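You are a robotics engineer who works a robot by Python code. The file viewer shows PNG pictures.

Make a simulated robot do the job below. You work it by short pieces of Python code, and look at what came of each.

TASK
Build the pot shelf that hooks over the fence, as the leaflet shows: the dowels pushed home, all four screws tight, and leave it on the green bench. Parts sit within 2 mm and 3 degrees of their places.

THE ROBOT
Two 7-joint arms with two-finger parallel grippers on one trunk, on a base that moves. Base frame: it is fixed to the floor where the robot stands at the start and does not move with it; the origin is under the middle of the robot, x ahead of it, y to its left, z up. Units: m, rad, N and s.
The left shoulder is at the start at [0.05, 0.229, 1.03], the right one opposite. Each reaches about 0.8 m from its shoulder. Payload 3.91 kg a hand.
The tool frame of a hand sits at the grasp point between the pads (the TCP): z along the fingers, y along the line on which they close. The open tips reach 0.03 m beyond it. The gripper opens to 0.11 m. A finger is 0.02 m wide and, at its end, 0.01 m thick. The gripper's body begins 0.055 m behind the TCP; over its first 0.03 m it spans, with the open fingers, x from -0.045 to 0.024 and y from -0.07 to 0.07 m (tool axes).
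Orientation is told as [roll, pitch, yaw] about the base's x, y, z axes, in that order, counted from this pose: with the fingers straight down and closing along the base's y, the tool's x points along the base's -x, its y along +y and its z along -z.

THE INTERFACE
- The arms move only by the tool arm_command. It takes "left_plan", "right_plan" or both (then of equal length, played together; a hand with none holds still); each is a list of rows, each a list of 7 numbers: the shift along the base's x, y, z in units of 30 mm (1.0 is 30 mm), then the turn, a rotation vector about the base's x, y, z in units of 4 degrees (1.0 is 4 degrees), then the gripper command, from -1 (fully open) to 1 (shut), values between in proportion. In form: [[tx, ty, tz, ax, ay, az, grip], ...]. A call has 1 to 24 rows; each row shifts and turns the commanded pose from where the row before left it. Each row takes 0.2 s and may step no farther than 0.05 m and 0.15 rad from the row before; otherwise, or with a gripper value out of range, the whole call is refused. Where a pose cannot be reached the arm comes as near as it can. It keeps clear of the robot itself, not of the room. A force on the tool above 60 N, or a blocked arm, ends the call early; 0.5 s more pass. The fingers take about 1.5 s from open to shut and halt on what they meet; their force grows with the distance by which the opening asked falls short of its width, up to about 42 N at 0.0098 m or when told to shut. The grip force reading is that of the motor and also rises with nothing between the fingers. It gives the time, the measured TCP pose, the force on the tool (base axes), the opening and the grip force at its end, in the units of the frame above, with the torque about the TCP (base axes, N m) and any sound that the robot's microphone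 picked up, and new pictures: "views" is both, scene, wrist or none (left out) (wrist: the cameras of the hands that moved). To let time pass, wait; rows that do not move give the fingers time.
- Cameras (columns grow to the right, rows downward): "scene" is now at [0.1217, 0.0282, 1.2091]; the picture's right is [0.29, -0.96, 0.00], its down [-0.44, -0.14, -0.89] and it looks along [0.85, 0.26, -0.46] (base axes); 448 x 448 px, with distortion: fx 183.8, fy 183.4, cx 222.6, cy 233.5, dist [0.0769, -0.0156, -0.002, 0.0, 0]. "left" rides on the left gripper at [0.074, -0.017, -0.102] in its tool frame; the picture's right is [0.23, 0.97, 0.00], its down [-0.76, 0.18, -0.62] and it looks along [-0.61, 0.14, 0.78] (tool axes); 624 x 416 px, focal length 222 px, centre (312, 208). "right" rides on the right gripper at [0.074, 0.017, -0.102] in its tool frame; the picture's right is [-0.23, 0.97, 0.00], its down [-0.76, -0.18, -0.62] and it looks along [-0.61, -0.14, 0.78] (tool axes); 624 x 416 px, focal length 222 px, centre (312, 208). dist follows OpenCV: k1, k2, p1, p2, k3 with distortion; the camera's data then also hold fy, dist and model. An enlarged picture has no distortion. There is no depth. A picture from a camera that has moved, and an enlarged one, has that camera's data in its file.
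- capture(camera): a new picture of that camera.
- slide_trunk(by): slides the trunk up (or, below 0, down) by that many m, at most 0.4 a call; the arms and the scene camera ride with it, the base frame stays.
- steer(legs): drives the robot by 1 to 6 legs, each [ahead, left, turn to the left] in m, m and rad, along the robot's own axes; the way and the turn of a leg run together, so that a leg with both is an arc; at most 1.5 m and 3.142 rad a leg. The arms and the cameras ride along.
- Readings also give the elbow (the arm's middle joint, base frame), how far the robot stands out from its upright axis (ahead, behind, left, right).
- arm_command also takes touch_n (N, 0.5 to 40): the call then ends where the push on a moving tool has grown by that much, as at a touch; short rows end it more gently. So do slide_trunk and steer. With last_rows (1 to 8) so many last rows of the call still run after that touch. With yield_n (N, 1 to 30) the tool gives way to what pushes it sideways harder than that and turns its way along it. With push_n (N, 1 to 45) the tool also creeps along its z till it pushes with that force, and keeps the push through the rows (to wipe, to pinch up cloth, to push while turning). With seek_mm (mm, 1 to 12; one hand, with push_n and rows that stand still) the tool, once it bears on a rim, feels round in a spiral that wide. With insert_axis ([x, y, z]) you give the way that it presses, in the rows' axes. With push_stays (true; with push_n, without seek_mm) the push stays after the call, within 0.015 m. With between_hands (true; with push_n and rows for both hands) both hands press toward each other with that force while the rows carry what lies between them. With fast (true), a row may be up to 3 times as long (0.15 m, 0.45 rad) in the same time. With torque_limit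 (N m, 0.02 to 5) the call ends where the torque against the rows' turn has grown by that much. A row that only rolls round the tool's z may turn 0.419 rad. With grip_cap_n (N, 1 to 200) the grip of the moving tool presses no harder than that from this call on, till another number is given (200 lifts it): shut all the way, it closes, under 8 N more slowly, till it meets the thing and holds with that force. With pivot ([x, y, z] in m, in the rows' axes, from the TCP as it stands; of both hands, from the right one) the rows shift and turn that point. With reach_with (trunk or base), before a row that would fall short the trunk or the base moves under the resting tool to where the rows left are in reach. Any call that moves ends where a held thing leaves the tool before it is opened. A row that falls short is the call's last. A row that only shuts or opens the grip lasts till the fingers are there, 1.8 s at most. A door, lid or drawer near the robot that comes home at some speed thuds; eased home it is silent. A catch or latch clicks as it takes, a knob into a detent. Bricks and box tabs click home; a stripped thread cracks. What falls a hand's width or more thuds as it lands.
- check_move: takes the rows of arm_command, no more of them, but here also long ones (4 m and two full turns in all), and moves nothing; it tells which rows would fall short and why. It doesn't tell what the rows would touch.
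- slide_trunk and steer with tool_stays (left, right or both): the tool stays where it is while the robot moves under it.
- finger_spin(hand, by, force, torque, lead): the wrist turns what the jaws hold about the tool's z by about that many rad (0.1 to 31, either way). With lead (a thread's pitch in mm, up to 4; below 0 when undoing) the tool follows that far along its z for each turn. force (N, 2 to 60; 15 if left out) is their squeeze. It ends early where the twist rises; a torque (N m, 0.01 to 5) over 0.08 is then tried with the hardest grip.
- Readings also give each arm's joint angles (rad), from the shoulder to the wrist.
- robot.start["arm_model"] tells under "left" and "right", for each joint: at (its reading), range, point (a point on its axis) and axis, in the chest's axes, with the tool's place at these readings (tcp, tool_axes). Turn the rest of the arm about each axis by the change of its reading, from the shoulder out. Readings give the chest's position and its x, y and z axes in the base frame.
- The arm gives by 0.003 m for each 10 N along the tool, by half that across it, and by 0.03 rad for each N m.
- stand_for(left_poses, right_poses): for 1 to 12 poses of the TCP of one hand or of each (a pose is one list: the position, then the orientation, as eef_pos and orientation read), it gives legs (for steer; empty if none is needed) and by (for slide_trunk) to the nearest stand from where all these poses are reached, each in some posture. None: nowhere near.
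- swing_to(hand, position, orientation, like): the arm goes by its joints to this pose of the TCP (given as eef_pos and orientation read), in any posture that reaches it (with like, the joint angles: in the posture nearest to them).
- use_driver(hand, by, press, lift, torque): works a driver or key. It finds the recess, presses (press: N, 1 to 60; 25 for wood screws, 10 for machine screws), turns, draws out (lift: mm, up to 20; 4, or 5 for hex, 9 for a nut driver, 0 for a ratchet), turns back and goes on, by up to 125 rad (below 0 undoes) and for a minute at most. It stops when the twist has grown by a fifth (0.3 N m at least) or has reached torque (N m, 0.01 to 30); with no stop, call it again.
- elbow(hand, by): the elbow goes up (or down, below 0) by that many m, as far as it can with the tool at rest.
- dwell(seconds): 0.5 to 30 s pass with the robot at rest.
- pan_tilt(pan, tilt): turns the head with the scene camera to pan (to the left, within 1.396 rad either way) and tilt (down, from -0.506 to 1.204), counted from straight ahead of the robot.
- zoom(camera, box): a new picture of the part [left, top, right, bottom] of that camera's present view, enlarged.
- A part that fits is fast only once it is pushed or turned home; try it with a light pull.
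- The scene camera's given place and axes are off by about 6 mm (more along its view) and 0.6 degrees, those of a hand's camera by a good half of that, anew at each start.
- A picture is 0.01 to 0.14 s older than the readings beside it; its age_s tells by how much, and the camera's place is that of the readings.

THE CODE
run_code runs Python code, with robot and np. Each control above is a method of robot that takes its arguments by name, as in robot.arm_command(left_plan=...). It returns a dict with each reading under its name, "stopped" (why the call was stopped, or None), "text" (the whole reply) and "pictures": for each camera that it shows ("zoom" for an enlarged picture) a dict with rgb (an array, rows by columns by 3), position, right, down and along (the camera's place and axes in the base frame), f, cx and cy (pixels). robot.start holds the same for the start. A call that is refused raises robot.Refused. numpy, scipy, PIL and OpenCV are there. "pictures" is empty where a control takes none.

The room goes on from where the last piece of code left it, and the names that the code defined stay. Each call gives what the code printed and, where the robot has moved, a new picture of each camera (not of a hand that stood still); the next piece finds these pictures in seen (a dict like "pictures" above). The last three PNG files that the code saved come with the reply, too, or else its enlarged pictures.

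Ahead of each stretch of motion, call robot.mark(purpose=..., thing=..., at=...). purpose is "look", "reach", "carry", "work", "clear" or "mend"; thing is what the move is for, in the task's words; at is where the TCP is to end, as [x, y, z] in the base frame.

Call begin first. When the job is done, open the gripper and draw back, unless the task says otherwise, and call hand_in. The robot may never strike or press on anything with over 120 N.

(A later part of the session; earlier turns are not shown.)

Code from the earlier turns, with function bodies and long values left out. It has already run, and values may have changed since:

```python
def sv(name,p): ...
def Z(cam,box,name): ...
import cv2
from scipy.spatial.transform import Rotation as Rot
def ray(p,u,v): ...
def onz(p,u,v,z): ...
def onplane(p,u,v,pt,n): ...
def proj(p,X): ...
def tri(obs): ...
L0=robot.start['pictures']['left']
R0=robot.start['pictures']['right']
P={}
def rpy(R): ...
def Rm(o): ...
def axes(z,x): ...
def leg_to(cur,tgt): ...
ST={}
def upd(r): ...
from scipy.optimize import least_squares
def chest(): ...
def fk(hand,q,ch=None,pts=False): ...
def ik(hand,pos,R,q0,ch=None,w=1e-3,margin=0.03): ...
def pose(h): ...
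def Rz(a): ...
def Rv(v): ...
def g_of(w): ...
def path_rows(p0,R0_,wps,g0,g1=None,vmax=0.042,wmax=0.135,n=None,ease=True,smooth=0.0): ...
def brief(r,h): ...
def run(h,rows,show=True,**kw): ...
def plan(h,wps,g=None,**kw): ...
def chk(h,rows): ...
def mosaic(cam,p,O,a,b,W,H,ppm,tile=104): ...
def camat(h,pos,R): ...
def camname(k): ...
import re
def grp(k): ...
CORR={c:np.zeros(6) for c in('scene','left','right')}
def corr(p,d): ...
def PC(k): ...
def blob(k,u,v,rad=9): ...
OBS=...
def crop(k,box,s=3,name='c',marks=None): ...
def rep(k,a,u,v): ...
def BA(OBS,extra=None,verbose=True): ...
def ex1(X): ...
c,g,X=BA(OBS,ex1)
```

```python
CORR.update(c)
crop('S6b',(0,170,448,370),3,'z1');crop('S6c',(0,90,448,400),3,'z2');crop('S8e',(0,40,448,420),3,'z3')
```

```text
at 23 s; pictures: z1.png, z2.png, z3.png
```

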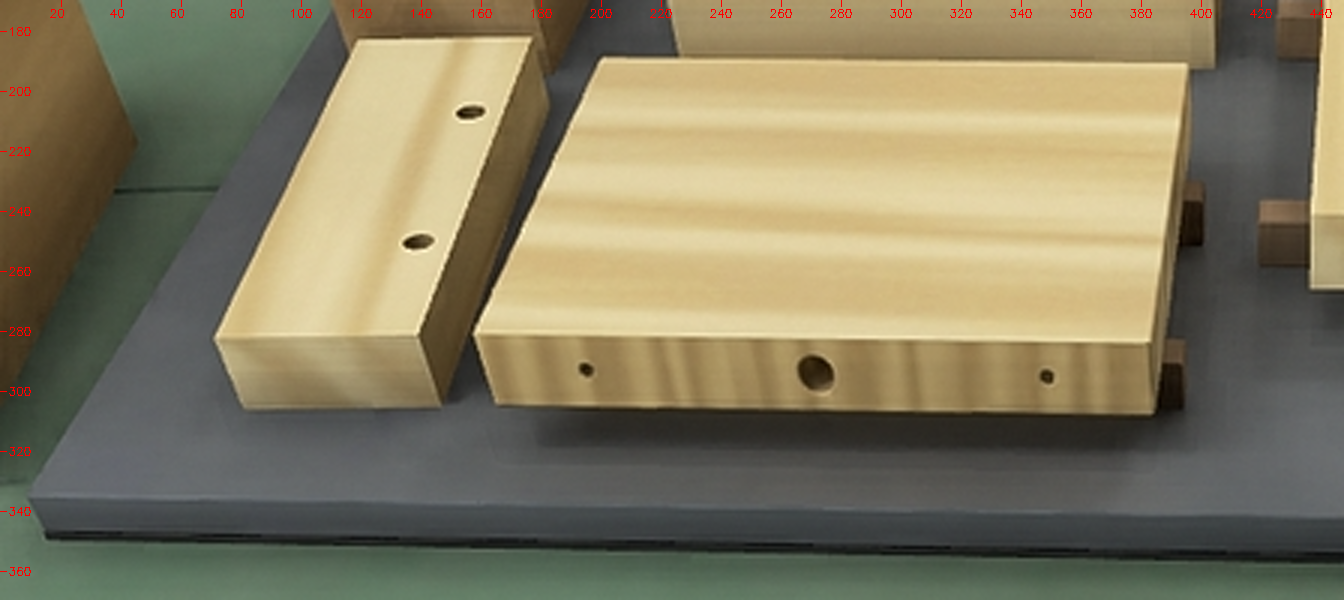

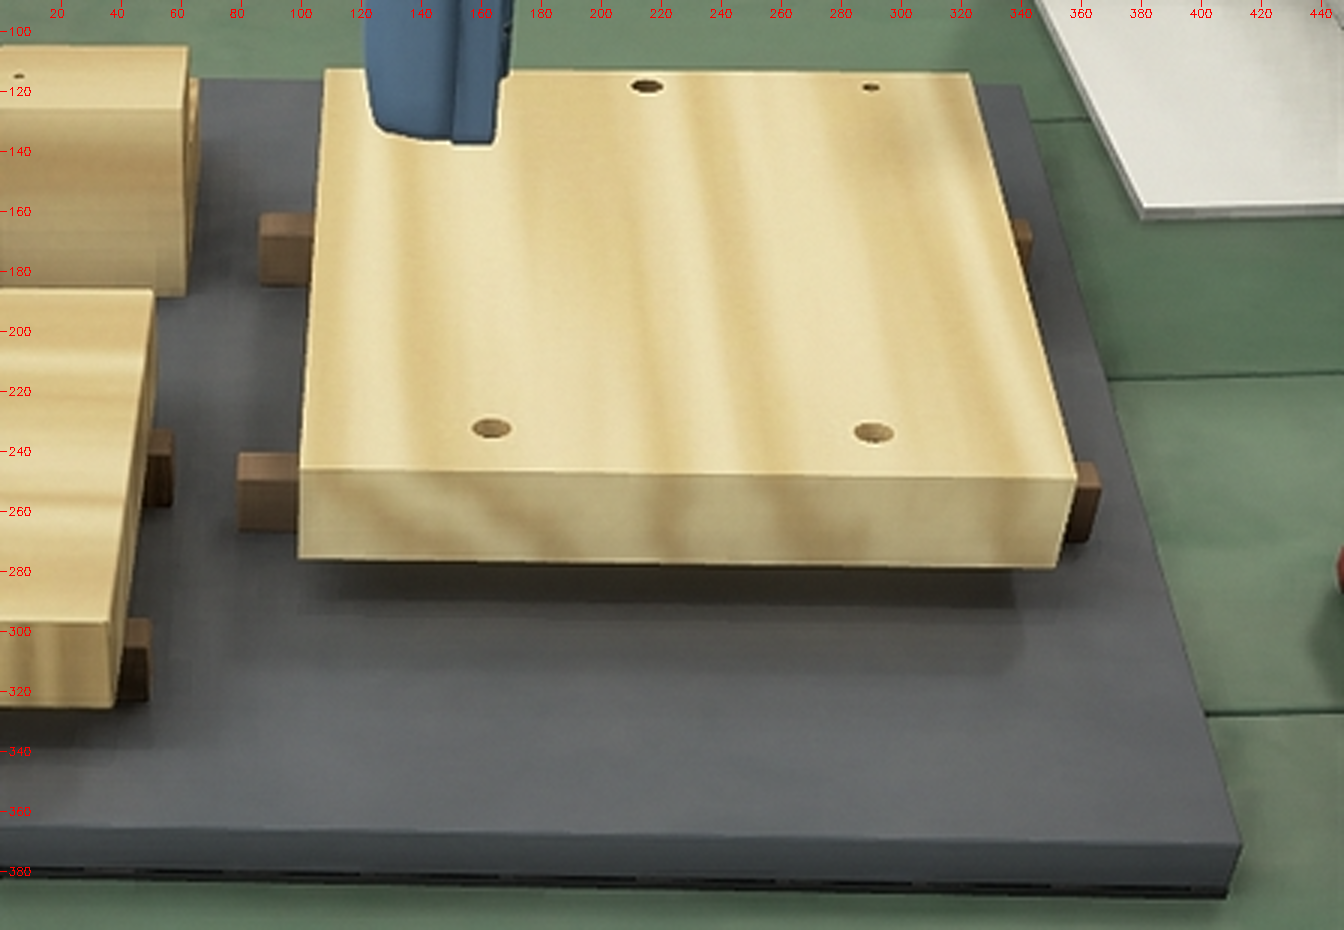

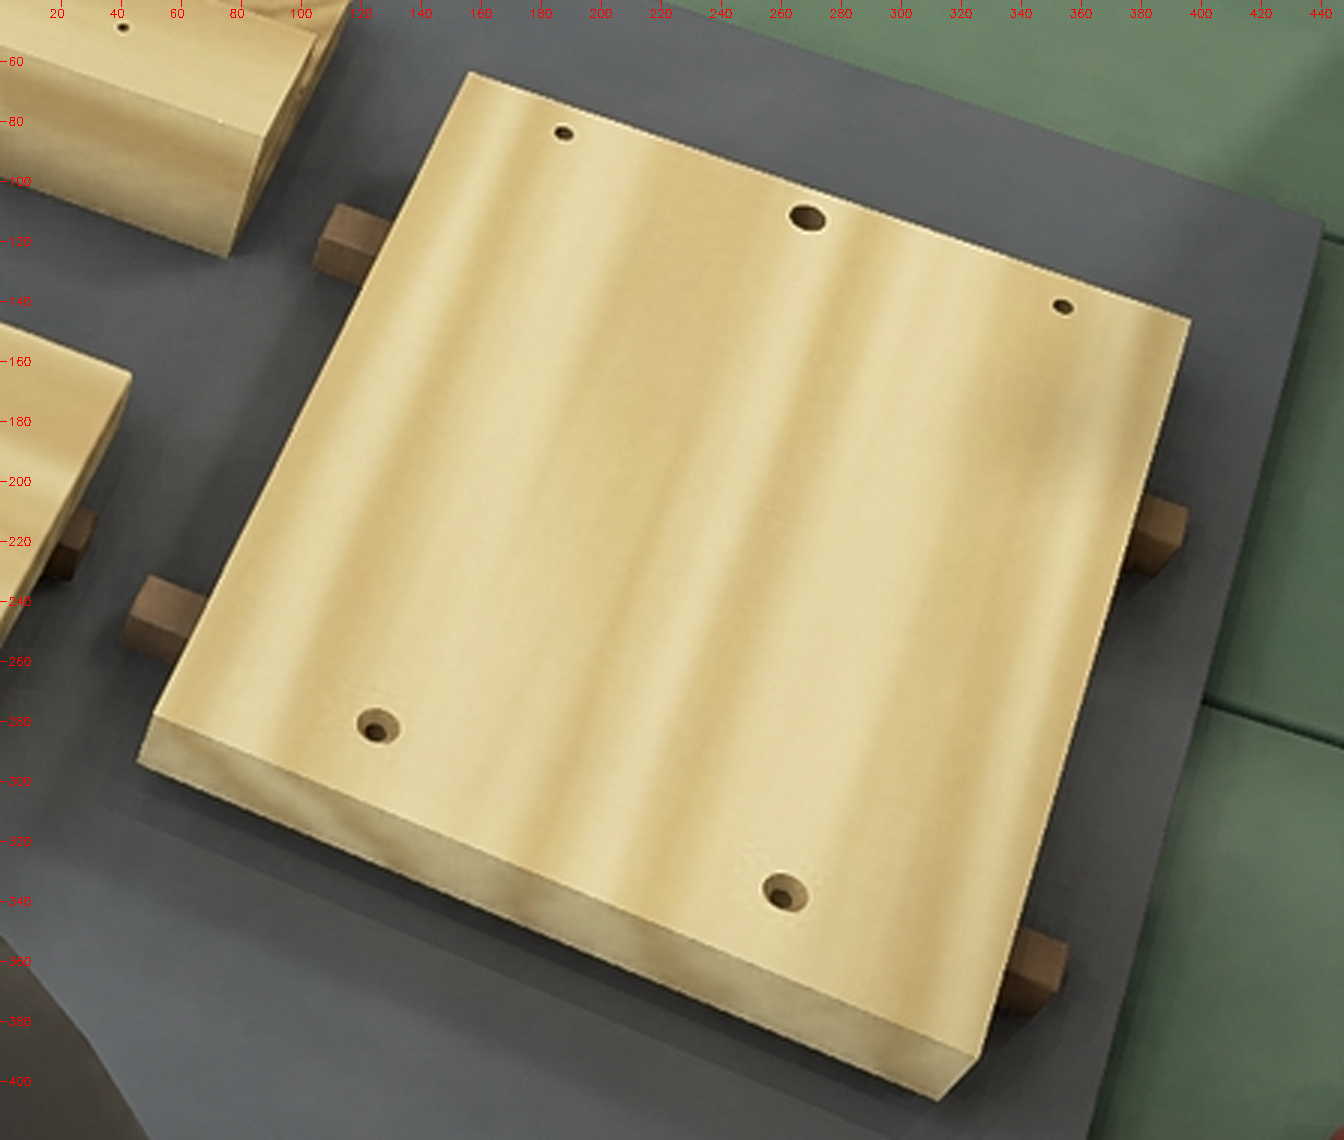

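```python
rep('B_nr','S6b',383,283.7);rep('B_nl','S6b',157.5,280.7);rep('B_fl','S6b',200.3,188.5);rep('B_fr','S6b',395.7,190.7)
rep('K_nl','S8e',50.8,277.3);rep('K_nr','S8e',326.5,391.3);rep('K_fl','S8e',156,63.2);rep('K_fr','S8e',396.7,146);rep('K_fl','S6c',107.7,112.7);rep('K_fr','S6c',322.7,114)
OBS.pop('bench_FL')
OBS.update({
'b_nl':[('S6b',164.7,304),('S8d',98,269)],
'k_nl':[('S6c',99,275.3),('S8e',45.3,293.3),('L8a',249,124),('R8a',276,129)],
'k_nr':[('S6c',351.5,278.5),('S8e',312.3,406.3),('L8a',77.5,22),('R8a',91,96)],
'L_nl':[('S6b',71.7,282),('S8d',17.5,202.5),('R8a',582.7,137.3),('L8b',330,71)],
'L_nr':[('S6b',139,281.3),('S8d',84.5,226),('R8a',526.5,131),('L8b',266,32)],
'L_fl':[('S6b',118.7,182.3),('S8d',129.5,47.5),('R8a',521.5,292.7),('L8b',249,220)],
'L_fr':[('S6b',177,182),('S8d',190.5,68),('R8a',474,287.3)],
'l_nr':[('S6b',146,305),('S8d',86,241),('R8a',524.5,124.7)],
'l_nl':[('S6b',80.7,305.5),('S8d',21,218),('R8a',577,130.5)],
'sn_tb':[('S6c',79,240.3),('S8e',49,231.3)],'sn_tf':[('S6c',78.7,249),('S8e',42.3,246)],'sn_bf':[('S6c',79,266.3),('S8e',40,254)],
'sf_tb':[('S6c',86.3,160),('S8e',113,107.3)],'sf_tf':[('S6c',86,167.7),('S8e',106,119.5)],'sf_bf':[('S6c',86,184.3),('S8e',104,128.5)],
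'mat_FR':[('S8e',440.5,112.5),('S6c',339.5,118)],
'H_nl':[('S8c',153,206),('R8a',438.8,315.2),('S6b',216.5,137)],
'H_nr':[('S8c',378,281),('R8a',285.3,293.8),('S6c',62,125.5),('S8e',86.5,84.5)],
'H_fl':[('S8c',177,173),('R8a',428.8,342.8)],
'H_fr':[('S8c',403,247),('R8a',281.8,322.8),('S6c',62.5,105),('L8a',237.5,264.5)],
'h_nr':[('S8e',75.3,125.3),('S6c',61,188),('R8a',287,273.5)],
'h_fl':[('S8c',201,161),('R8a',415.2,361.8)],'h_fr':[('S8c',416,232),('R8a',276.3,343.2)],
's1':[('S8c',51,161),('L8b',226,262),('R8a',511.5,330.5),('S6b',123,136)],
's2':[('S8c',111,149),('L8b',176,269),('R8a',474,349),('S6b',167,122)],
's3':[('S8c',131,124),('L8b',162,290),('R8a',464,370.5),('S6b',175,109)],
's4':[('S8c',149,100),('L8b',152,313),('R8a',456,391),('S6b',181,96)],
'd1':[('S8c',73.5,129),('L8b',210,288),('R8a',501,355.5),('S6b',130.5,114)],
'd2':[('S8c',94,105.5),('L8b',196,309),('R8a',490,376.5),('S6b',140,101)],
'd3':[('S8c',114,82),('L8b',183,331),('R8a',481,396.5),('S6b',149,88.5)],
})
def ex1(X):
    def same(ks,s=0.0002):
        z=np.array([X[k][2] for k in ks]);return (z-z.mean())/s
    def vert(a,b): return (X[a][:2]-X[b][:2])/0.0002
    return np.r_[same([k for k in X if k[0]=='K' or k in('B_nr','B_nl','B_fl','B_fr')]),same([k for k in X if k[0]=='L']),same([k for k in X if k[0]=='H']),
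      same(['b_nl','k_nl','k_nr','sn_tb','sn_tf','sf_tb','sf_tf']),same(['l_nr','l_nl','sn_bf','sf_bf','mat_NL','mat_NR','mat_FR','h_nr']),same(['h_fl','h_fr']),
      vert('b_nl','B_nl'),vert('k_nl','K_nl'),vert('k_nr','K_nr'),vert('l_nr','L_nr'),vert('l_nl','L_nl'),vert('sn_tf','sn_bf'),vert('sf_tf','sf_bf'),vert('h_nr','H_nr')]
c,g,X=BA(OBS,ex1);CORR.update(c)
for k,v in X.items(): print(k,v)
```

```text
scene [-0.354  -4.2859 -0.502   6.4632 -2.2093 12.9195] sd [1.5041 1.8971 2.0946 1.5718 1.9978 1.9355]
left [ 1.4948 -2.5827 -2.4935  0.6096 -1.0058 -0.4667] sd [1.4314 1.8474 2.309  2.2848 2.3177 2.0751]
right [-2.7618  1.4343  2.1627 -4.8392 -2.1765 -2.116 ] sd [1.3958 1.5814 2.0409 2.1194 2.2157 2.0854]
R8a {'L_nr': [1.9, -0.5], 'L_fl': [-1.3, -0.5], 'l_nr': [-1.4, -0.2], 'H_nr': [1.3, -0.5]}
S8e {'sn_tf': [0.5, -1.3]}
L8a {}
R10a {}
S6c {'H_nr': [-2.6, -0.3]}
S8d {'L_nl': [-0.5, -1.3]}
L8b {'Y_top': [1.5, 0.3], 'mat_NL': [-1.4, 0.6], 'L_nl': [-0.9, -2.5], 'L_nr': [-2.1, 0.7], 'L_fl': [1.4, 0.4], 'd1': [-1.9, 0.5], 'd2': [-1.3, 0.4]}
S6b {'H_nl': [-0.4, 2.0]}
S8c {'H_nl': [0.5, -1.3], 'H_nr': [4.4, 2.7]}
S8b {}
S6d {'Y_top': [1.7, -1.1]}
S8a {'mat_NL': [-1.4, 0.6]}
R8 {}
K_d [ 0.8539 -0.0228  0.9038]
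K_s1 [ 0.8563 -0.0778  0.9039]
K_s2 [0.8515 0.032  0.9038]
K_c1 [ 0.6831 -0.0704  0.9039]
K_c2 [0.6797 0.0095 0.9038]
L_h1 [0.655  0.2765 0.8917]
L_h2 [0.7245 0.2837 0.8916]
H_p1 [0.8215 0.1286 0.9139]
H_p2 [0.8171 0.2078 0.9139]
B_d [0.5949 0.1606 0.8956]
B_p1 [0.5974 0.1058 0.8955]
B_p2 [0.5927 0.2155 0.8952]
K_nr [ 0.6675 -0.111   0.9038]
K_nl [0.6599 0.0483 0.9038]
K_fl [0.8592 0.0574 0.9037]
K_fr [ 0.8666 -0.1023  0.9038]
B_nr [0.5984 0.0809 0.9038]
B_nl [0.5913 0.239  0.9038]
B_fl [0.7297 0.2453 0.9038]
B_fr [0.7374 0.0873 0.9039]
D_top [0.6256 0.4238 1.0869]
Y_top [0.7128 0.4374 1.056 ]
D_hole [0.625  0.4254 0.9312]
mat_NL [0.5632 0.3505 0.8747]
mat_NR [ 0.5883 -0.1434  0.8746]
b_nl [0.5913 0.2391 0.8861]
k_nl [0.6599 0.0483 0.8861]
k_nr [ 0.6675 -0.1111  0.8861]
L_nl [0.606  0.3125 0.8916]
L_nr [0.6114 0.2634 0.8915]
L_fl [0.7648 0.3284 0.8917]
L_fr [0.7695 0.2789 0.8916]
l_nr [0.6114 0.2635 0.8747]
l_nl [0.6059 0.3125 0.8746]
sn_tb [0.7039 0.0652 0.8861]
sn_tf [0.6924 0.0644 0.886 ]
sn_bf [0.6925 0.0644 0.8748]
sf_tb [0.8237 0.0703 0.8861]
sf_tf [0.8118 0.0698 0.886 ]
sf_bf [0.8119 0.0698 0.8748]
mat_FR [ 0.9458 -0.1274  0.8746]
H_nl [0.7966 0.2462 0.914 ]
H_nr [0.8062 0.0882 0.9139]
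H_fl [0.8324 0.2481 0.9139]
H_fr [0.8426 0.0897 0.9139]
h_nr [0.8062 0.0881 0.8746]
h_fl [0.878  0.252  0.8898]
h_fr [0.8873 0.0919 0.8898]
s1 [0.8    0.3291 0.9127]
s2 [0.8321 0.2999 0.9126]
s3 [0.8617 0.3006 0.9127]
s4 [0.8929 0.3038 0.912 ]
d1 [0.8301 0.3297 0.9182]
d2 [0.8601 0.3307 0.9178]
d3 [0.8917 0.3327 0.9171]
at 23 s; pictures: none, as the robot has not moved
```

```python
P['L8f']=Z('left',[360,170,500,300],'z1')
P['L8g']=Z('left',[90,130,250,260],'z2')
pp,R=pose('left')
def rectify(p,O,a,b,W,H,ppm,name=None,grid=0.005,lab=(0,0)):
    s,t=np.meshgrid((np.arange(int(W*ppm))+0.5)/ppm,(np.arange(int(H*ppm))+0.5)/ppm)
    Xs=O+s[...,None]*a+t[...,None]*b
    q=proj(p,Xs.reshape(-1,3)).reshape(s.shape+(2,)).astype(np.float32)
    im=cv2.remap(p['rgb'],q[...,0],q[...,1],cv2.INTER_CUBIC).copy()
    if grid:
        ov=im.copy()
        for k in np.arange(np.ceil(lab[0]/grid)*grid,lab[0]+W,grid):
            x=int((k-lab[0])*ppm);cv2.line(ov,(x,0),(x,im.shape[0]),(255,0,0),1);cv2.putText(im,f'{k*1000:.0f}',(x+1,10),0,0.33,(255,255,0),1)
        for k in np.arange(np.ceil(lab[1]/grid)*grid,lab[1]+H,grid):
            y=int((k-lab[1])*ppm);cv2.line(ov,(0,y),(im.shape[1],y),(255,0,0),1);cv2.putText(im,f'{k*1000:.0f}',(0,y-1),0,0.33,(255,255,0),1)
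        im=cv2.addWeighted(im,0.75,ov,0.25,0)
    if name: sv(name,im)
    return im
i1=rectify(PC('L8f'),pp+R@[0.01,0.04,-0.06],R[:,1],R[:,2],0.05,0.1,8000,lab=(0.04,-0.06))
i2=rectify(PC('L8g'),pp+R@[0.01,-0.09,-0.06],R[:,1],R[:,2],0.05,0.1,8000,lab=(-0.09,-0.06))
sv('z3',np.hstack([i2,i1]))
```

```text
at 23 s; pictures: z1.png, z2.png, z3.png
```

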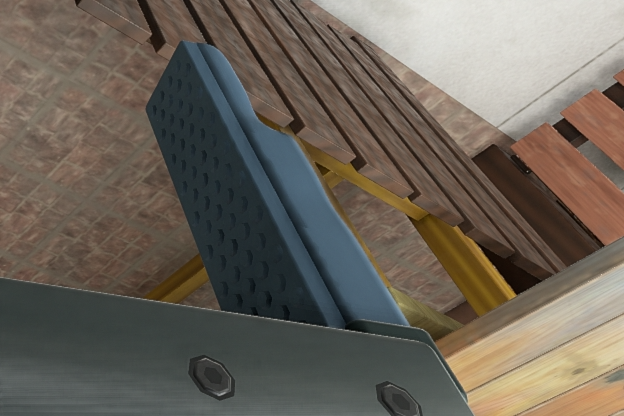

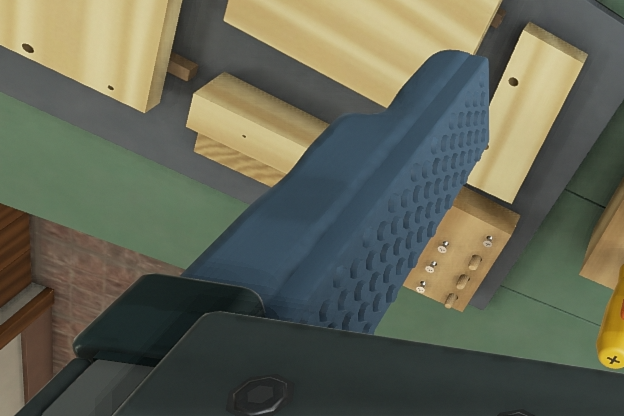

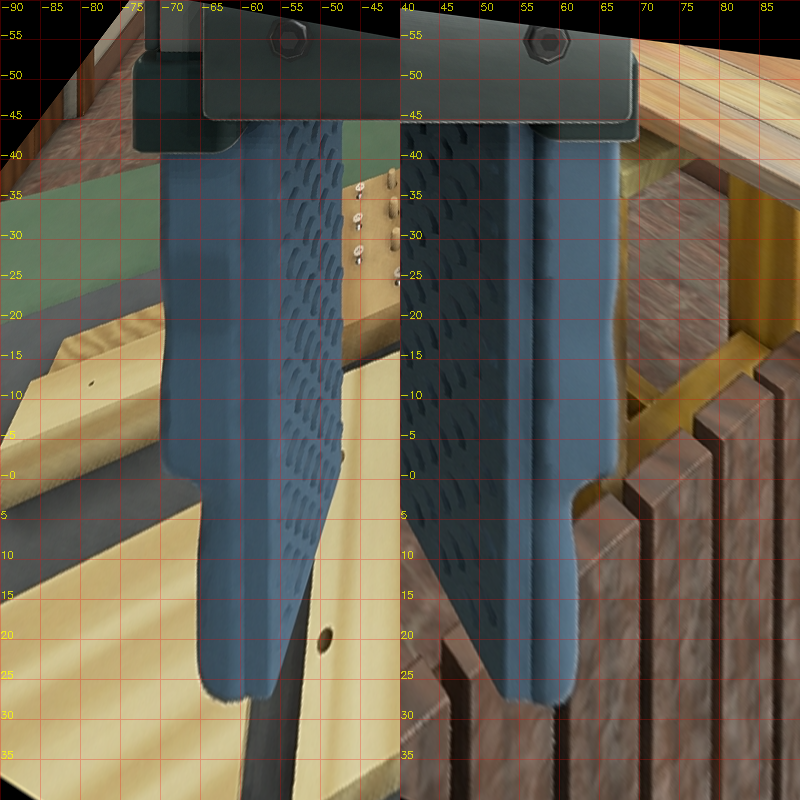

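```python
P['L8h']=robot.zoom(camera='left',box=[150,125,254,194])['pictures']['zoom']
P['L8i']=robot.zoom(camera='left',box=[345,165,449,234])['pictures']['zoom']
P['R10h']=robot.zoom(camera='right',box=[175,160,279,229])['pictures']['zoom']
P['R10i']=robot.zoom(camera='right',box=[370,120,474,189])['pictures']['zoom']
POSE={'L8':pose('left'),'R10':pose('right')}
def fingerpts(h,k,w=0.11):
    pp,R=POSE[grp(k)];return proj(PC(k),[pp+R@[x,y*w/2,0.03] for x in(0.01,-0.01) for y in(1,-1)])
ims=[crop(k,(100,30,500,416),2,None,fingerpts(camname(k),k)) for k in('L8h','L8i','R10h','R10i')]
sv('z1',np.hstack(ims[:2]));sv('z2',np.hstack(ims[2:]))
for k in('L8h','L8i','R10h','R10i'): print(k,fingerpts(camname(k),k).round(1).tolist())
```

```text
L8h [[1444.8, 337.4], [468.6, 130.3], [1373.9, 471.2], [469.2, 294.2]]
L8i [[274.8, 97.4], [-701.4, -109.7], [203.9, 231.2], [-700.8, 54.2]]
R10h [[1376.8, -139.5], [365.4, 75.7], [1371.7, 34.7], [437.0, 216.6]]
R10i [[206.8, 100.5], [-804.6, 315.7], [201.7, 274.7], [-733.0, 456.6]]
at 23 s; pictures: z1.png, z2.png
```

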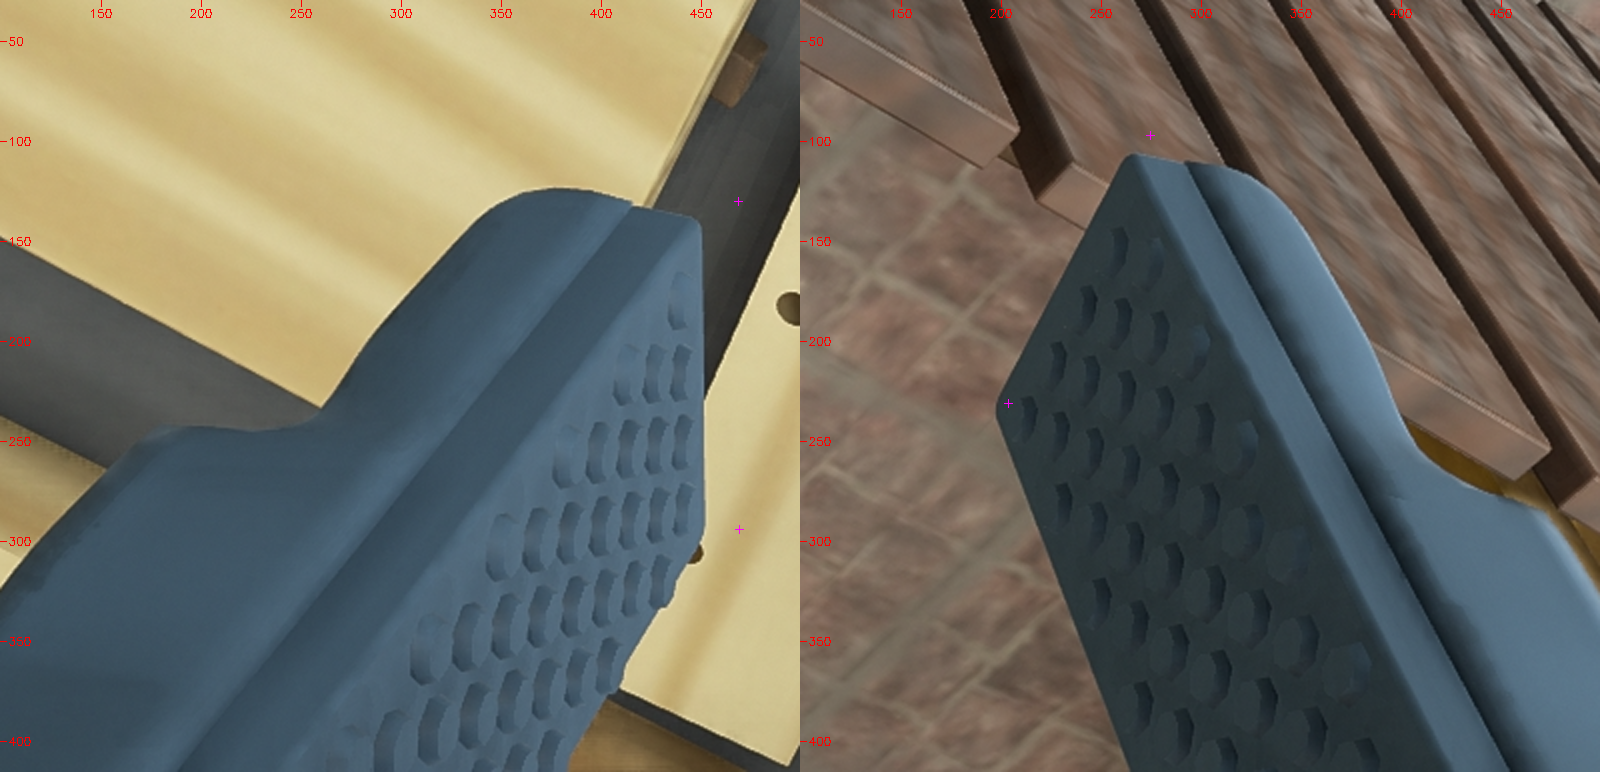

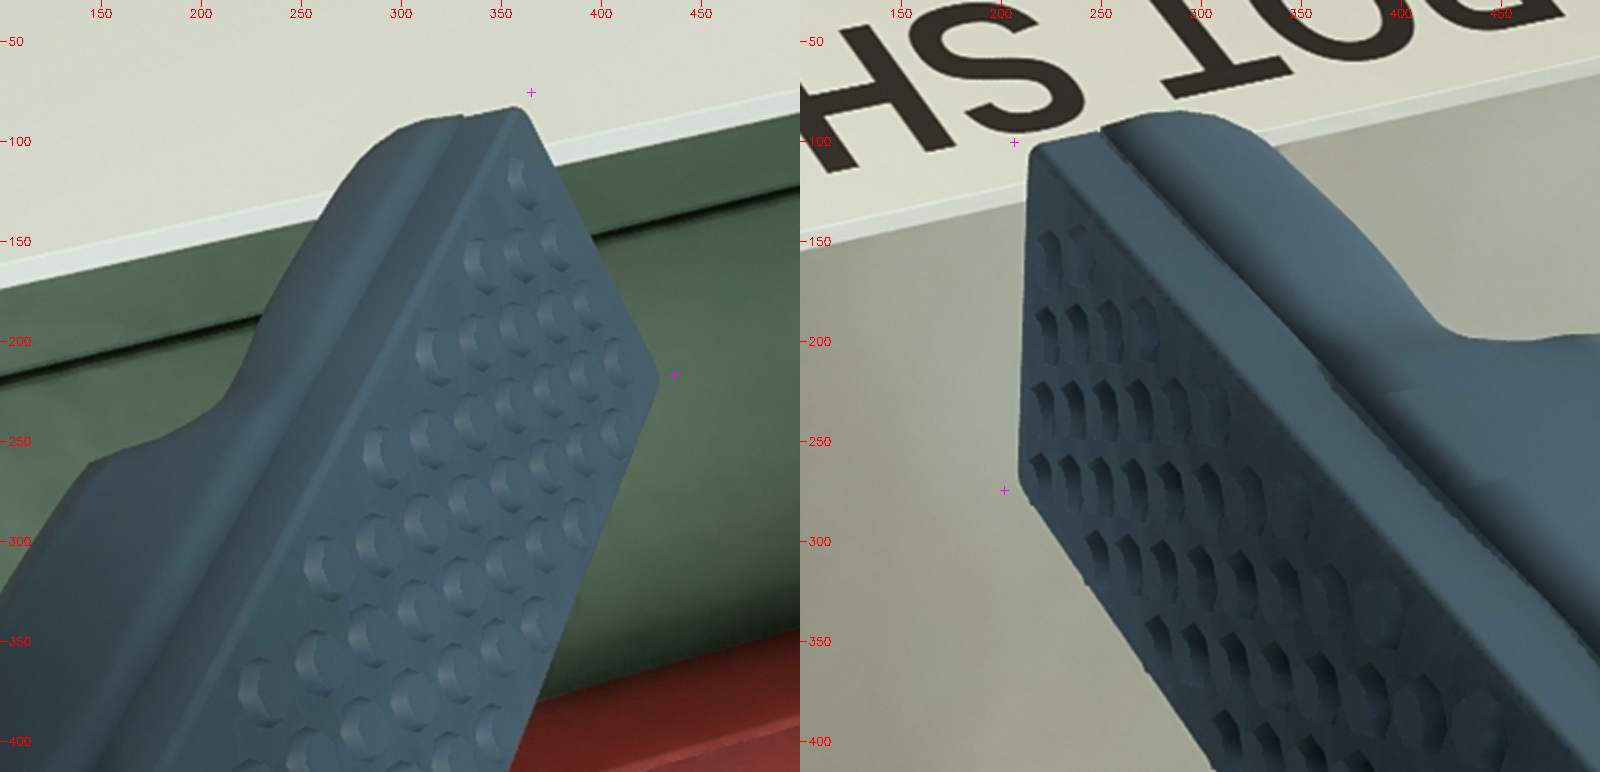

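```python
def rel(k,pos,ori):
    R=Rm(ori);c=P[k];C=np.stack([c['right'],c['down'],c['along']],1);print(k,R.T@(c['position']-np.array(pos))*1000,Rot.from_matrix(R.T@C).as_rotvec())
    return R.T@(c['position']-np.array(pos)),R.T@C
s=robot.start
rl=[rel('L0',s['left_eef_pos'],s['left_orientation']),rel('L8',[0.3973, 0.3278, 1.3164],[0.001, 0.002, 0.448]),rel('L8h',ST['left_eef_pos'],ST['left_orientation'])]
rr=[rel('R0',s['right_eef_pos'],s['right_orientation']),rel('R8',[0.5655, 0.0565, 1.3279],[-0.002, -0.001, 0.448]),rel('R9',[0.9861, -0.2273, 1.2179],[0.151, 0.148, -2.327]),rel('R10',ST['right_eef_pos'],ST['right_orientation'])]
for k in P: 
    if k[0]=='L' or k[:2]=='S8': print(k,P[k]['position'],P[k]['along'])
```

```text
L0 [ 73.3169 -16.6287 -99.0335] [-0.5637 -0.453   1.288 ]
L8 [  73.7829  -16.7937 -101.5695] [-0.5658 -0.4531  1.2865]
L8h [  73.2464  -16.8296 -101.9706] [-0.5662 -0.4534  1.2868]
R0 [  75.235    17.4496 -102.3   ] [-0.4774 -0.6024  1.7222]
R8 [  73.8366   17.2461 -101.6086] [-0.4793 -0.5997  1.7246]
R9 [  72.8608   17.4722 -101.9176] [-0.4774 -0.6026  1.7251]
R10 [  73.4597   15.9003 -102.3136] [-0.4779 -0.604   1.7222]
L0 [0.2422 0.255  1.196 ] [ 0.6069  0.1397 -0.7824]
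S8 [ 0.3194 -0.003   1.3824] [ 0.4598  0.2818 -0.8421]
L8 [0.3383 0.2807 1.4181] [ 0.4859  0.3888 -0.7827]
S8a [ 0.3194 -0.003   1.3824] [ 0.4598  0.2818 -0.8421]
L8a [0.3383 0.2807 1.4181] [ 0.4859  0.3888 -0.7827]
L8b [0.3381 0.2809 1.4185] [ 0.4862  0.3891 -0.7824]
S8b [ 0.3194 -0.003   1.384 ] [ 0.4599  0.2818 -0.8421]
S8c [ 0.3194 -0.003   1.384 ] [ 0.4599  0.2818 -0.8421]
S8d [ 0.3194 -0.003   1.384 ] [ 0.4599  0.2818 -0.8421]
S8e [ 0.3194 -0.003   1.384 ] [ 0.4599  0.2818 -0.8421]
L8f [0.3381 0.2809 1.4185] [ 0.4862  0.3891 -0.7824]
L8g [0.3381 0.2809 1.4185] [ 0.4862  0.3891 -0.7824]
L8h [0.3381 0.2809 1.4185] [ 0.4862  0.3891 -0.7824]
L8i [0.3381 0.2809 1.4185] [ 0.4862  0.3891 -0.7824]
at 23 s; pictures: none, as the robot has not moved
```

```python
Mi=np.diag([1,-1,1.0]);Mc=np.diag([-1,1,1.0])
Rl_=Rot.from_matrix([x[1] for x in rl]+[Mi@x[1]@Mc for x in rr]).mean().as_matrix()
CAM={'left':dict(position=np.array([0.0737,-0.0169,-0.1018]),right=Rl_[:,0],down=Rl_[:,1],along=Rl_[:,2])}
Rr_=Mi@Rl_@Mc;CAM['right']=dict(position=np.array([0.0737,0.0169,-0.1018]),right=Rr_[:,0],down=Rr_[:,1],along=Rr_[:,2])
print(CAM)
def intool(k,d=None):
    """the picture's camera, given in its own tool frame"""
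    h=camname(k);q=dict(P[k]);q.update(CAM[h]);return corr(q,CORR[h] if d is None else d)
FOBS=[('L8h',1,-1,450,139),('L8h',-1,-1,452.5,298),('L8i',1,1,263.5,105),('L8i',-1,1,196,234),('R10h',1,-1,360,81),('R10h',-1,-1,430.5,219),('R10i',1,1,214,103),('R10i',-1,1,208.5,274)]
def BA(OBS,extra=None,verbose=True):
    names=list(OBS);gs=sorted({grp(o[0]) for v in OBS.values() for o in v})
    X0=np.array([tri([(PC(a),u,v) for a,u,v in OBS[n]])[0] for n in names])
    cams=['scene','left','right']
    sig={'scene':np.r_[0.004,0.004,0.006,0.008,0.008,0.008],'left':np.r_[0.002,0.002,0.004,0.005,0.005,0.005],'right':np.r_[0.002,0.002,0.004,0.005,0.005,0.005]}
    sg=np.r_[[0.0007]*3,[0.001]*3]
    bypic={}
    for i,n in enumerate(names):
        for a,u,v in OBS[n]: bypic.setdefault(a,[]).append((i,u,v))
    def unpack(x):
        return {c:x[6*i:6*i+6] for i,c in enumerate(cams)},{g:x[21+6*i:27+6*i] for i,g in enumerate(gs)},x[21+6*len(gs):].reshape(-1,3),x[18:21]
    def f(x,det=False):
        c,g,X,fs=unpack(x);res=[];D={}
        for a,l in bypic.items():
            l=np.array(l);p=corr(P[a],c[camname(a)]+g[grp(a)]);e=proj(p,X[l[:,0].astype(int)])-l[:,1:]
            res.append(e.ravel()/0.8);D[a]={names[int(i)]:ee.round(1).tolist() for i,ee in zip(l[:,0],e)}
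        for a,sx,sy,u,v in FOBS:
            e=proj(intool(a,c[camname(a)]),[sx*(0.0097+fs[0]),sy*(0.055+fs[1]),0.0297+fs[2]])[0]-[u,v];res.append(e/1.0);D.setdefault(a,{})[(sx,sy)]=e.round(1).tolist()
        res+=[c[k]/sig[k] for k in cams]+[g[k]/sg for k in gs]+[fs/0.0004]
        if extra: res.append(extra(dict(zip(names,X))))
        return D if det else np.concatenate(res)
    x0=np.r_[np.concatenate([CORR[c] for c in cams]),np.zeros(3+6*len(gs)),X0.ravel()]
    s=least_squares(f,x0,loss='soft_l1',f_scale=1.5,x_scale=1e-3,max_nfev=60)
    c,g,X,fs=unpack(s.x);cov=np.linalg.inv(s.jac.T@s.jac);sd=np.sqrt(np.diag(cov))
    if verbose:
        for i,k in enumerate(cams): print(k,c[k]*1000,'sd',sd[6*i:6*i+6]*1000)
        print('finger',fs*1000)
        for a,d in f(s.x,True).items():
            d={k:v for k,v in d.items() if max(abs(v[0]),abs(v[1]))>1.5}
            if d: print(a,d)
    return c,g,dict(zip(names,X))
OBS['H_nr']=[o for o in OBS['H_nr'] if o[0]!='S8c']
_ex1=ex1
def ex2(X):
    d=lambda a,b,L:(np.linalg.norm(X[a]-X[b])-L)/0.0002
    return np.r_[_ex1(X),d('K_s1','K_s2',0.11),d('K_c1','K_c2',0.08),d('H_p1','H_p2',0.08),d('L_h1','L_h2',0.07),d('B_p1','B_p2',0.11),d('K_nr','K_nl',0.16),d('K_fr','K_fl',0.16),d('K_nr','K_fr',0.2),d('K_nl','K_fl',0.2),d('B_nr','B_nl',0.16),d('B_fr','B_fl',0.16),d('B_nr','B_fr',0.14),d('B_nl','B_fl',0.14)]
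c,g,X=BA(OBS,ex2);CORR.update(c)
for k,v in X.items(): print(k,v)
```

```text
{'left': {'position': array([ 0.0737, -0.0169, -0.1018]), 'right': array([0.2268, 0.9739, 0.0014]), 'down': array([-0.7616,  0.1783, -0.623 ]), 'along': array([-0.6071,  0.1402,  0.7822])}, 'right': {'position': array([ 0.0737,  0.0169, -0.1018]), 'right': array([-0.2268,  0.9739, -0.0014]), 'down': array([-0.7616, -0.1783, -0.623 ]), 'along': array([-0.6071, -0.1402,  0.7822])}}
scene [ 0.1256 -2.356  -0.8887  6.3409 -3.9989 12.9402] sd [1.2366 1.1496 1.2836 1.3868 1.731  1.2825]
left [ 2.5499 -2.3189 -2.7091  1.0983  0.0555  0.6989] sd [0.3108 0.3916 1.1263 1.9801 1.7674 0.9207]
right [-4.4841  2.3426  2.6328 -2.8166  0.5328 -1.7539] sd [0.2765 0.3817 1.0868 1.7807 1.4859 0.9754]
finger [0.032  0.4591 0.0563]
R8a {'L_nr': [1.8, -0.6], 'l_nr': [-1.6, -0.1]}
S6c {'H_nr': [-2.0, -0.1]}
L8b {'Y_top': [1.6, 0.2], 'L_nl': [-0.8, -2.5], 'L_nr': [-2.1, 0.7], 'd1': [-1.7, 0.5]}
S6b {'H_nl': [-0.3, 2.1]}
S6d {'Y_top': [1.7, -1.2]}
K_d [ 0.8541 -0.0226  0.9014]
K_s1 [ 0.8566 -0.0777  0.9015]
K_s2 [0.8517 0.0322 0.9014]
K_c1 [ 0.683  -0.0705  0.9015]
K_c2 [0.6796 0.0095 0.9014]
L_h1 [0.6547 0.2777 0.8895]
L_h2 [0.7244 0.285  0.8894]
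H_p1 [0.8219 0.1291 0.9116]
H_p2 [0.8176 0.209  0.9116]
B_d [0.5944 0.1613 0.8934]
B_p1 [0.597  0.1063 0.8931]
B_p2 [0.592  0.2162 0.8932]
K_nr [ 0.6673 -0.1113  0.9014]
K_nl [0.6597 0.0485 0.9014]
K_fl [0.8595 0.0577 0.9014]
K_fr [ 0.8671 -0.1022  0.9014]
B_nr [0.598  0.0807 0.9014]
B_nl [0.5909 0.2404 0.9014]
B_fl [0.7306 0.2472 0.9013]
B_fr [0.7378 0.0874 0.9014]
D_top [0.6253 0.4254 1.0857]
Y_top [0.7128 0.4392 1.0546]
D_hole [0.6245 0.4272 0.9293]
mat_NL [0.5627 0.3521 0.8724]
mat_NR [ 0.5877 -0.1438  0.8723]
b_nl [0.5909 0.2404 0.8837]
k_nl [0.6598 0.0485 0.8837]
k_nr [ 0.6673 -0.1114  0.8836]
L_nl [0.6056 0.3139 0.8894]
L_nr [0.611  0.2645 0.8893]
L_fl [0.7649 0.3299 0.8895]
L_fr [0.7696 0.2802 0.8894]
l_nr [0.611  0.2646 0.8723]
l_nl [0.6055 0.3139 0.8723]
sn_tb [0.7038 0.0656 0.8836]
sn_tf [0.6923 0.0647 0.8836]
sn_bf [0.6923 0.0647 0.8724]
sf_tb [0.824  0.0708 0.8836]
sf_tf [0.812  0.0703 0.8835]
sf_bf [0.8121 0.0703 0.8724]
mat_FR [ 0.946  -0.1274  0.8723]
H_nl [0.7969 0.2473 0.9116]
H_nr [0.8063 0.0883 0.9116]
H_fl [0.8329 0.2493 0.9116]
H_fr [0.8429 0.0902 0.9115]
h_nr [0.8063 0.0883 0.8723]
h_fl [0.8781 0.253  0.8879]
h_fr [0.8872 0.0924 0.8879]
s1 [0.8002 0.3305 0.9106]
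s2 [0.8324 0.3012 0.9104]
s3 [0.8621 0.302  0.9106]
s4 [0.8933 0.3052 0.9099]
d1 [0.8305 0.3312 0.9161]
d2 [0.8605 0.3322 0.9157]
d3 [0.8921 0.3342 0.915 ]
at 23 s; pictures: none, as the robot has not moved
```

```python
s=robot.start
pp=np.array(s['left_eef_pos']);R=Rm(s['left_orientation'])
i1=rectify(PC('S3'),pp+R@[-0.09,-0.017,-0.27],R[:,0],R[:,2],0.22,0.32,3000,grid=0.02,lab=(-0.09,-0.27))
i2=rectify(PC('S3'),pp+R@[0.0,-0.13,-0.27],R[:,1],R[:,2],0.26,0.32,3000,grid=0.02,lab=(-0.13,-0.27))
sv('z1',np.hstack([i1,i2]))
crop('S3',(260,0,448,280),4,'z2')
```

```text
at 23 s; pictures: z1.png, z2.png
```

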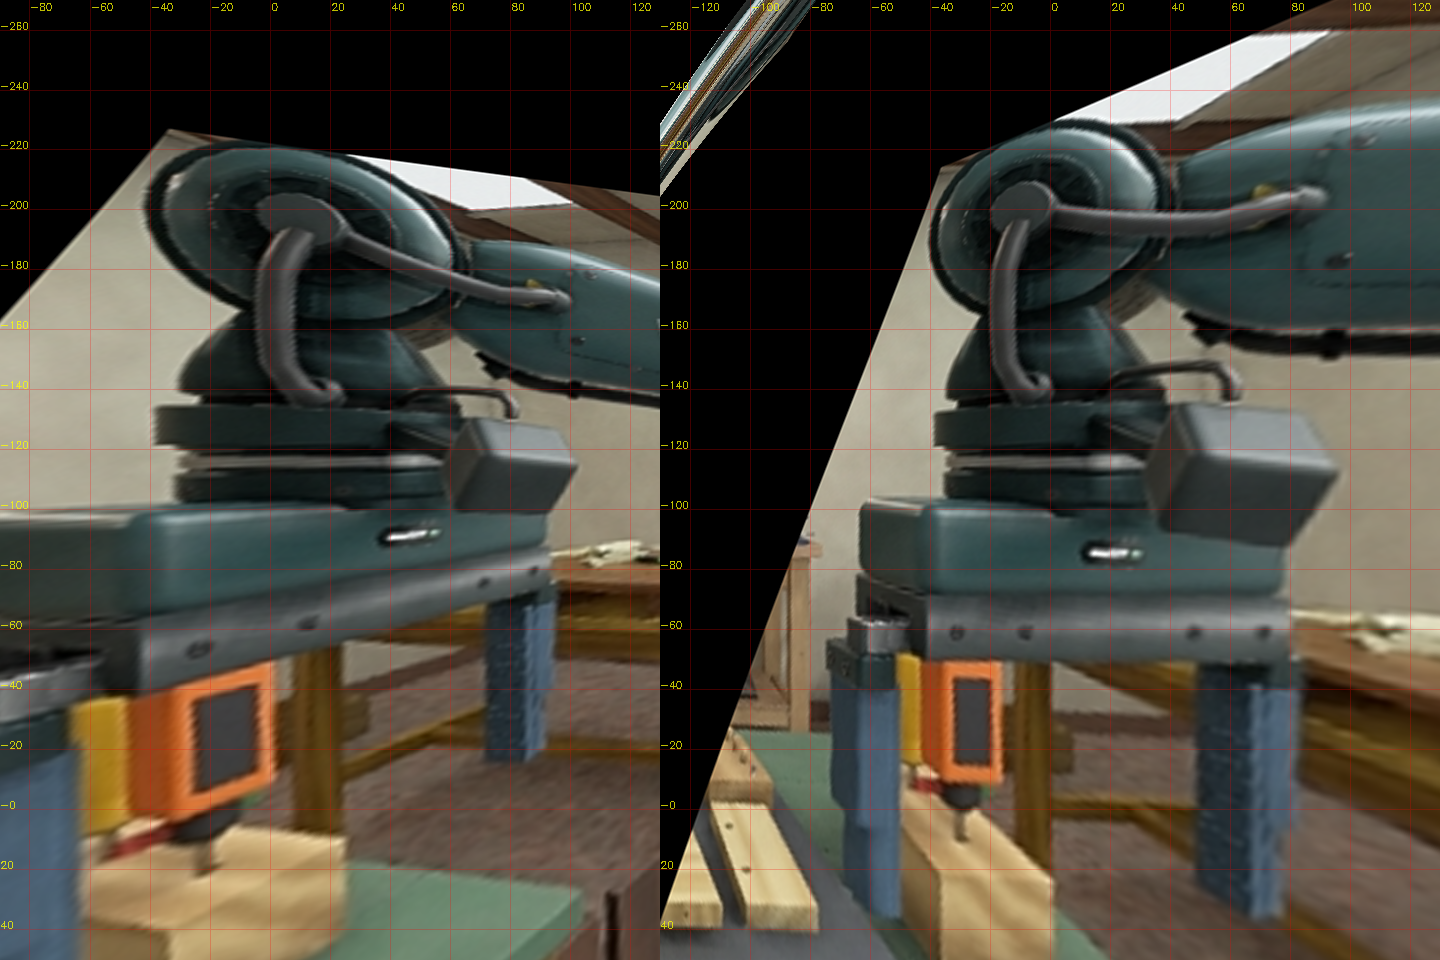

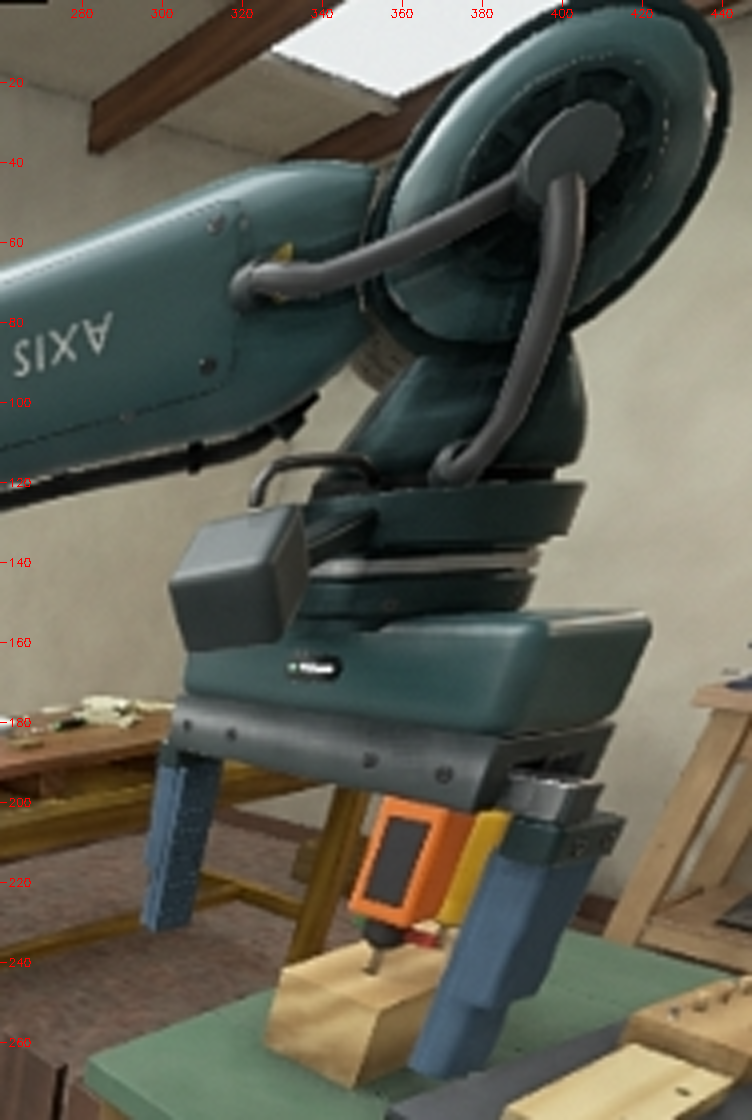

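```python
bx,by,bh=ST['robot x, y, heading']
for z in(0.1,0.42):
    kn=np.array([[bx,by,0]])+np.array([[0.22,0.15,z],[0.22,-0.15,z],[0.3,0,z]])@Rz(bh).T
    print(z,proj(PC('L8'),kn).round().tolist(),proj(PC('R8'),kn).round().tolist())
psi=0.046
EX=Rz(psi)[:,0];EY=Rz(psi)[:,1];EZ=np.array([0,0,1.0])
def down(yaw): return Rz(yaw)@np.diag([-1,1,-1.0])
Ra=axes(EY,EZ);Rb=axes(EY,-EZ);Rmid=axes(EY,-EX)
def chest_at(x,y,h,z): return np.array([x,y,z]),Rz(h)
keysR={'a':([0.72,-0.063,0.964],Ra),'mid':([0.76,-0.063,1.05],Rmid),'b':([0.825,-0.06,0.978],Rb),'d':([0.66,0.1,0.935],Ra),'e':([0.80,-0.06,1.007],Rb)}
keysL={'d1':[0.83,0.331,0.935],'d3':[0.892,0.334,0.935],'ins_a':[0.72,-0.028,1.09],'top_b':[0.823,-0.024,1.07],'drv':[0.625,0.425,1.04],'drvup':[0.625,0.425,1.12],'s4':[0.893,0.305,1.08],'scr_d':[0.66,0.08,1.24],'scr_e':[0.63,-0.07,1.13],'hook':[0.82,0.17,0.925],'hook2':[0.63,-0.03,0.925],'dow_f':[0.85,-0.06,1.07]}
def sh(h,ch): return ch[0]+ch[1]@np.array([0.05,0.229 if h=='left' else -0.229,0])
for st in [(0.27,0.03,0.0,1.15),(0.27,0.03,0.0,1.22),(0.29,0.0,-0.1,1.2),(0.3,0.0,0.0,1.2),(0.26,0.05,-0.15,1.2)]:
    ch=chest_at(*st);print(st)
    print('  R',{k:round(float(np.linalg.norm(np.array(p)-0.19*R[:,2]-sh('right',ch))),3) for k,(p,R) in keysR.items()})
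    print('  L',{k:round(float(np.linalg.norm(np.array(p)+0.19*EZ-sh('left',ch))),3) for k,p in keysL.items()})
for q4 in(0.035,0.4,0.67,1.0):
    q=np.array(ST['left_joint angles']);q[3]=q4;pts_=fk('left',q,pts=True)[2];print(q4,np.linalg.norm(pts_[5]-pts_[1]))
```

```text
0.1 [[290.0, 21.0], [222.0, 1.0], [256.0, 33.0]] [[350.0, 2.0], [285.0, 22.0], [320.0, 35.0]]
0.42 [[283.0, 17.0], [191.0, -10.0], [238.0, 34.0]] [[363.0, -7.0], [276.0, 20.0], [323.0, 36.0]]
(0.27, 0.03, 0.0, 1.15)
  R {'a': 0.452, 'mid': 0.463, 'b': 0.544, 'd': 0.424, 'e': 0.512}
  L {'d1': 0.516, 'd3': 0.577, 'ins_a': 0.509, 'top_b': 0.588, 'drv': 0.356, 'drvup': 0.382, 's4': 0.587, 'scr_d': 0.475, 'scr_e': 0.483, 'hook': 0.509, 'hook2': 0.425, 'dow_f': 0.628}
(0.27, 0.03, 0.0, 1.22)
  R {'a': 0.485, 'mid': 0.483, 'b': 0.57, 'd': 0.463, 'e': 0.536}
  L {'d1': 0.524, 'd3': 0.585, 'ins_a': 0.496, 'top_b': 0.579, 'drv': 0.347, 'drvup': 0.359, 's4': 0.577, 'scr_d': 0.438, 'scr_e': 0.463, 'hook': 0.519, 'hook2': 0.437, 'dow_f': 0.62}
(0.29, 0.0, -0.1, 1.2)
  R {'a': 0.475, 'mid': 0.477, 'b': 0.563, 'd': 0.463, 'e': 0.529}
  L {'d1': 0.486, 'd3': 0.546, 'ins_a': 0.444, 'top_b': 0.526, 'drv': 0.333, 'drvup': 0.349, 's4': 0.541, 'scr_d': 0.402, 'scr_e': 0.414, 'hook': 0.468, 'hook2': 0.378, 'dow_f': 0.567}
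(0.3, 0.0, 0.0, 1.2)
  R {'a': 0.447, 'mid': 0.445, 'b': 0.533, 'd': 0.437, 'e': 0.498}
  L {'d1': 0.496, 'd3': 0.557, 'ins_a': 0.458, 'top_b': 0.54, 'drv': 0.339, 'drvup': 0.355, 's4': 0.553, 'scr_d': 0.414, 'scr_e': 0.427, 'hook': 0.481, 'hook2': 0.391, 'dow_f': 0.581}
(0.26, 0.05, -0.15, 1.2)
  R {'a': 0.516, 'mid': 0.52, 'b': 0.605, 'd': 0.484, 'e': 0.571}
  L {'d1': 0.496, 'd3': 0.557, 'ins_a': 0.486, 'top_b': 0.565, 'drv': 0.323, 'drvup': 0.34, 's4': 0.555, 'scr_d': 0.434, 'scr_e': 0.46, 'hook': 0.494, 'hook2': 0.423, 'dow_f': 0.607}
0.035 0.6105621242897166
0.4 0.6057535972700459
0.67 0.5892197377196794
1.0 0.5545017630128395
at 23 s; pictures: none, as the robot has not moved
```

```python
p=PC('S6c')
for n,(u,v) in dict(Bf_back=(57.3,233),Bf_front=(57,240.5),Bn_back=(50,295.7),Bn_front=(49.5,304.7)).items(): print(n,onz(p,u,v,0.8836))
p=PC('S8e')
for n,(u,v) in dict(Kf_back=(395.7,208.7),Kf_front=(393,222),Kn_back=(355.3,355),Kn_front=(351,371),Bf_back=(31.7,210),Bf_front=(26,223)).items(): print(n,onz(p,u,v,0.8836))
Kfar=(X['K_fl']+X['K_fr'])/2;Bnear=(X['B_nl']+X['B_nr'])/2;Bfar=(X['B_fl']+X['B_fr'])/2
print(Kfar,Bnear,Bfar)
Rk=axes(-EZ,EX)
wpR=[([0.93,-0.09,1.22],Rk),(Kfar*[1,1,0]+EX*0.022+[0,0,1.04],Rk)]
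th=np.radians(17);zt=np.cos(th)*EX-np.sin(th)*EZ
RpL=axes(zt,-EY)
gB=np.array([Bnear[0],Bnear[1],0.926])+EX*0.007
wpL=[(gB-zt*0.075+EZ*0.02,RpL)]
rowsR=plan('right',wpR);rowsL=plan('left',wpL,g=g_of(0.045))
print(len(rowsR),len(rowsL))
n=max(len(rowsR),len(rowsL))
rowsR=plan('right',wpR,n=n);rowsL=plan('left',wpL,g=g_of(0.045),n=n)
print(robot.check_move(left_plan=rowsL,right_plan=rowsR)['text'])
chk('left',plan('left',wpL+[(gB,RpL),(gB+[0,0,0.08],RpL),([0.60,0.2,1.12],axes(-EZ,-EY))]));
chk('right',plan('right',wpR+[(Kfar*[1,1,0]+EX*0.022+[0,0,0.919],Rk),(Bfar*[1,1,0]+[0,0,0.97],Rk),(Bfar*[1,1,0]+[0,0,0.92],Rk)]));
q,e,er=ik('left',wpL[0][0],RpL,ST['left_joint angles']);print(q,e,er,fk('left',q,pts=True)[2][[3,5]])
```

```text
Bf_back [0.7131 0.0813 0.8836]
Bf_front [0.703  0.0804 0.8836]
Bn_back [0.6338 0.0774 0.8836]
Bn_front [0.6234 0.0766 0.8836]
Kf_back [ 0.8328 -0.1184  0.8836]
Kf_front [ 0.8211 -0.1195  0.8836]
Kn_back [ 0.7121 -0.124   0.8836]
Kn_front [ 0.7003 -0.1246  0.8836]
Bf_back [0.7135 0.0816 0.8836]
Bf_front [0.7021 0.0805 0.8836]
[ 0.8633 -0.0222  0.9014] [0.5944 0.1605 0.9014] [0.7342 0.1673 0.9014]
12 14
left hand would fall short: row 6, 7, 8, 9, 10, 11, 12, 13, 14 (row 6: joint 4 at its end (1 is at the shoulder); short by 0.004 m and 0.017 rad; another posture of the arm reaches the last pose; with reach_with the robot looks for a place from which the rows are in reach)
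left hand would fall short: row 3, 4, 5, 6, 7, 8, 9, 10, 11, 12, 13, 14 (row 3: joint 4 at its end (1 is at the shoulder); short by 0.01 m and 0.035 rad; another posture of the arm reaches the last pose; with reach_with the robot looks for a place from which the rows are in reach)
every row is in reach
[-1.1219  2.5356  0.3642  2.4833 -0.4482 -1.1232 -2.3307] 0.09662214492713794 0.18971610874338285 [[0.3202 0.4326 1.3457]
 [0.3568 0.2432 1.1152]]
at 23 s; pictures: scene
```

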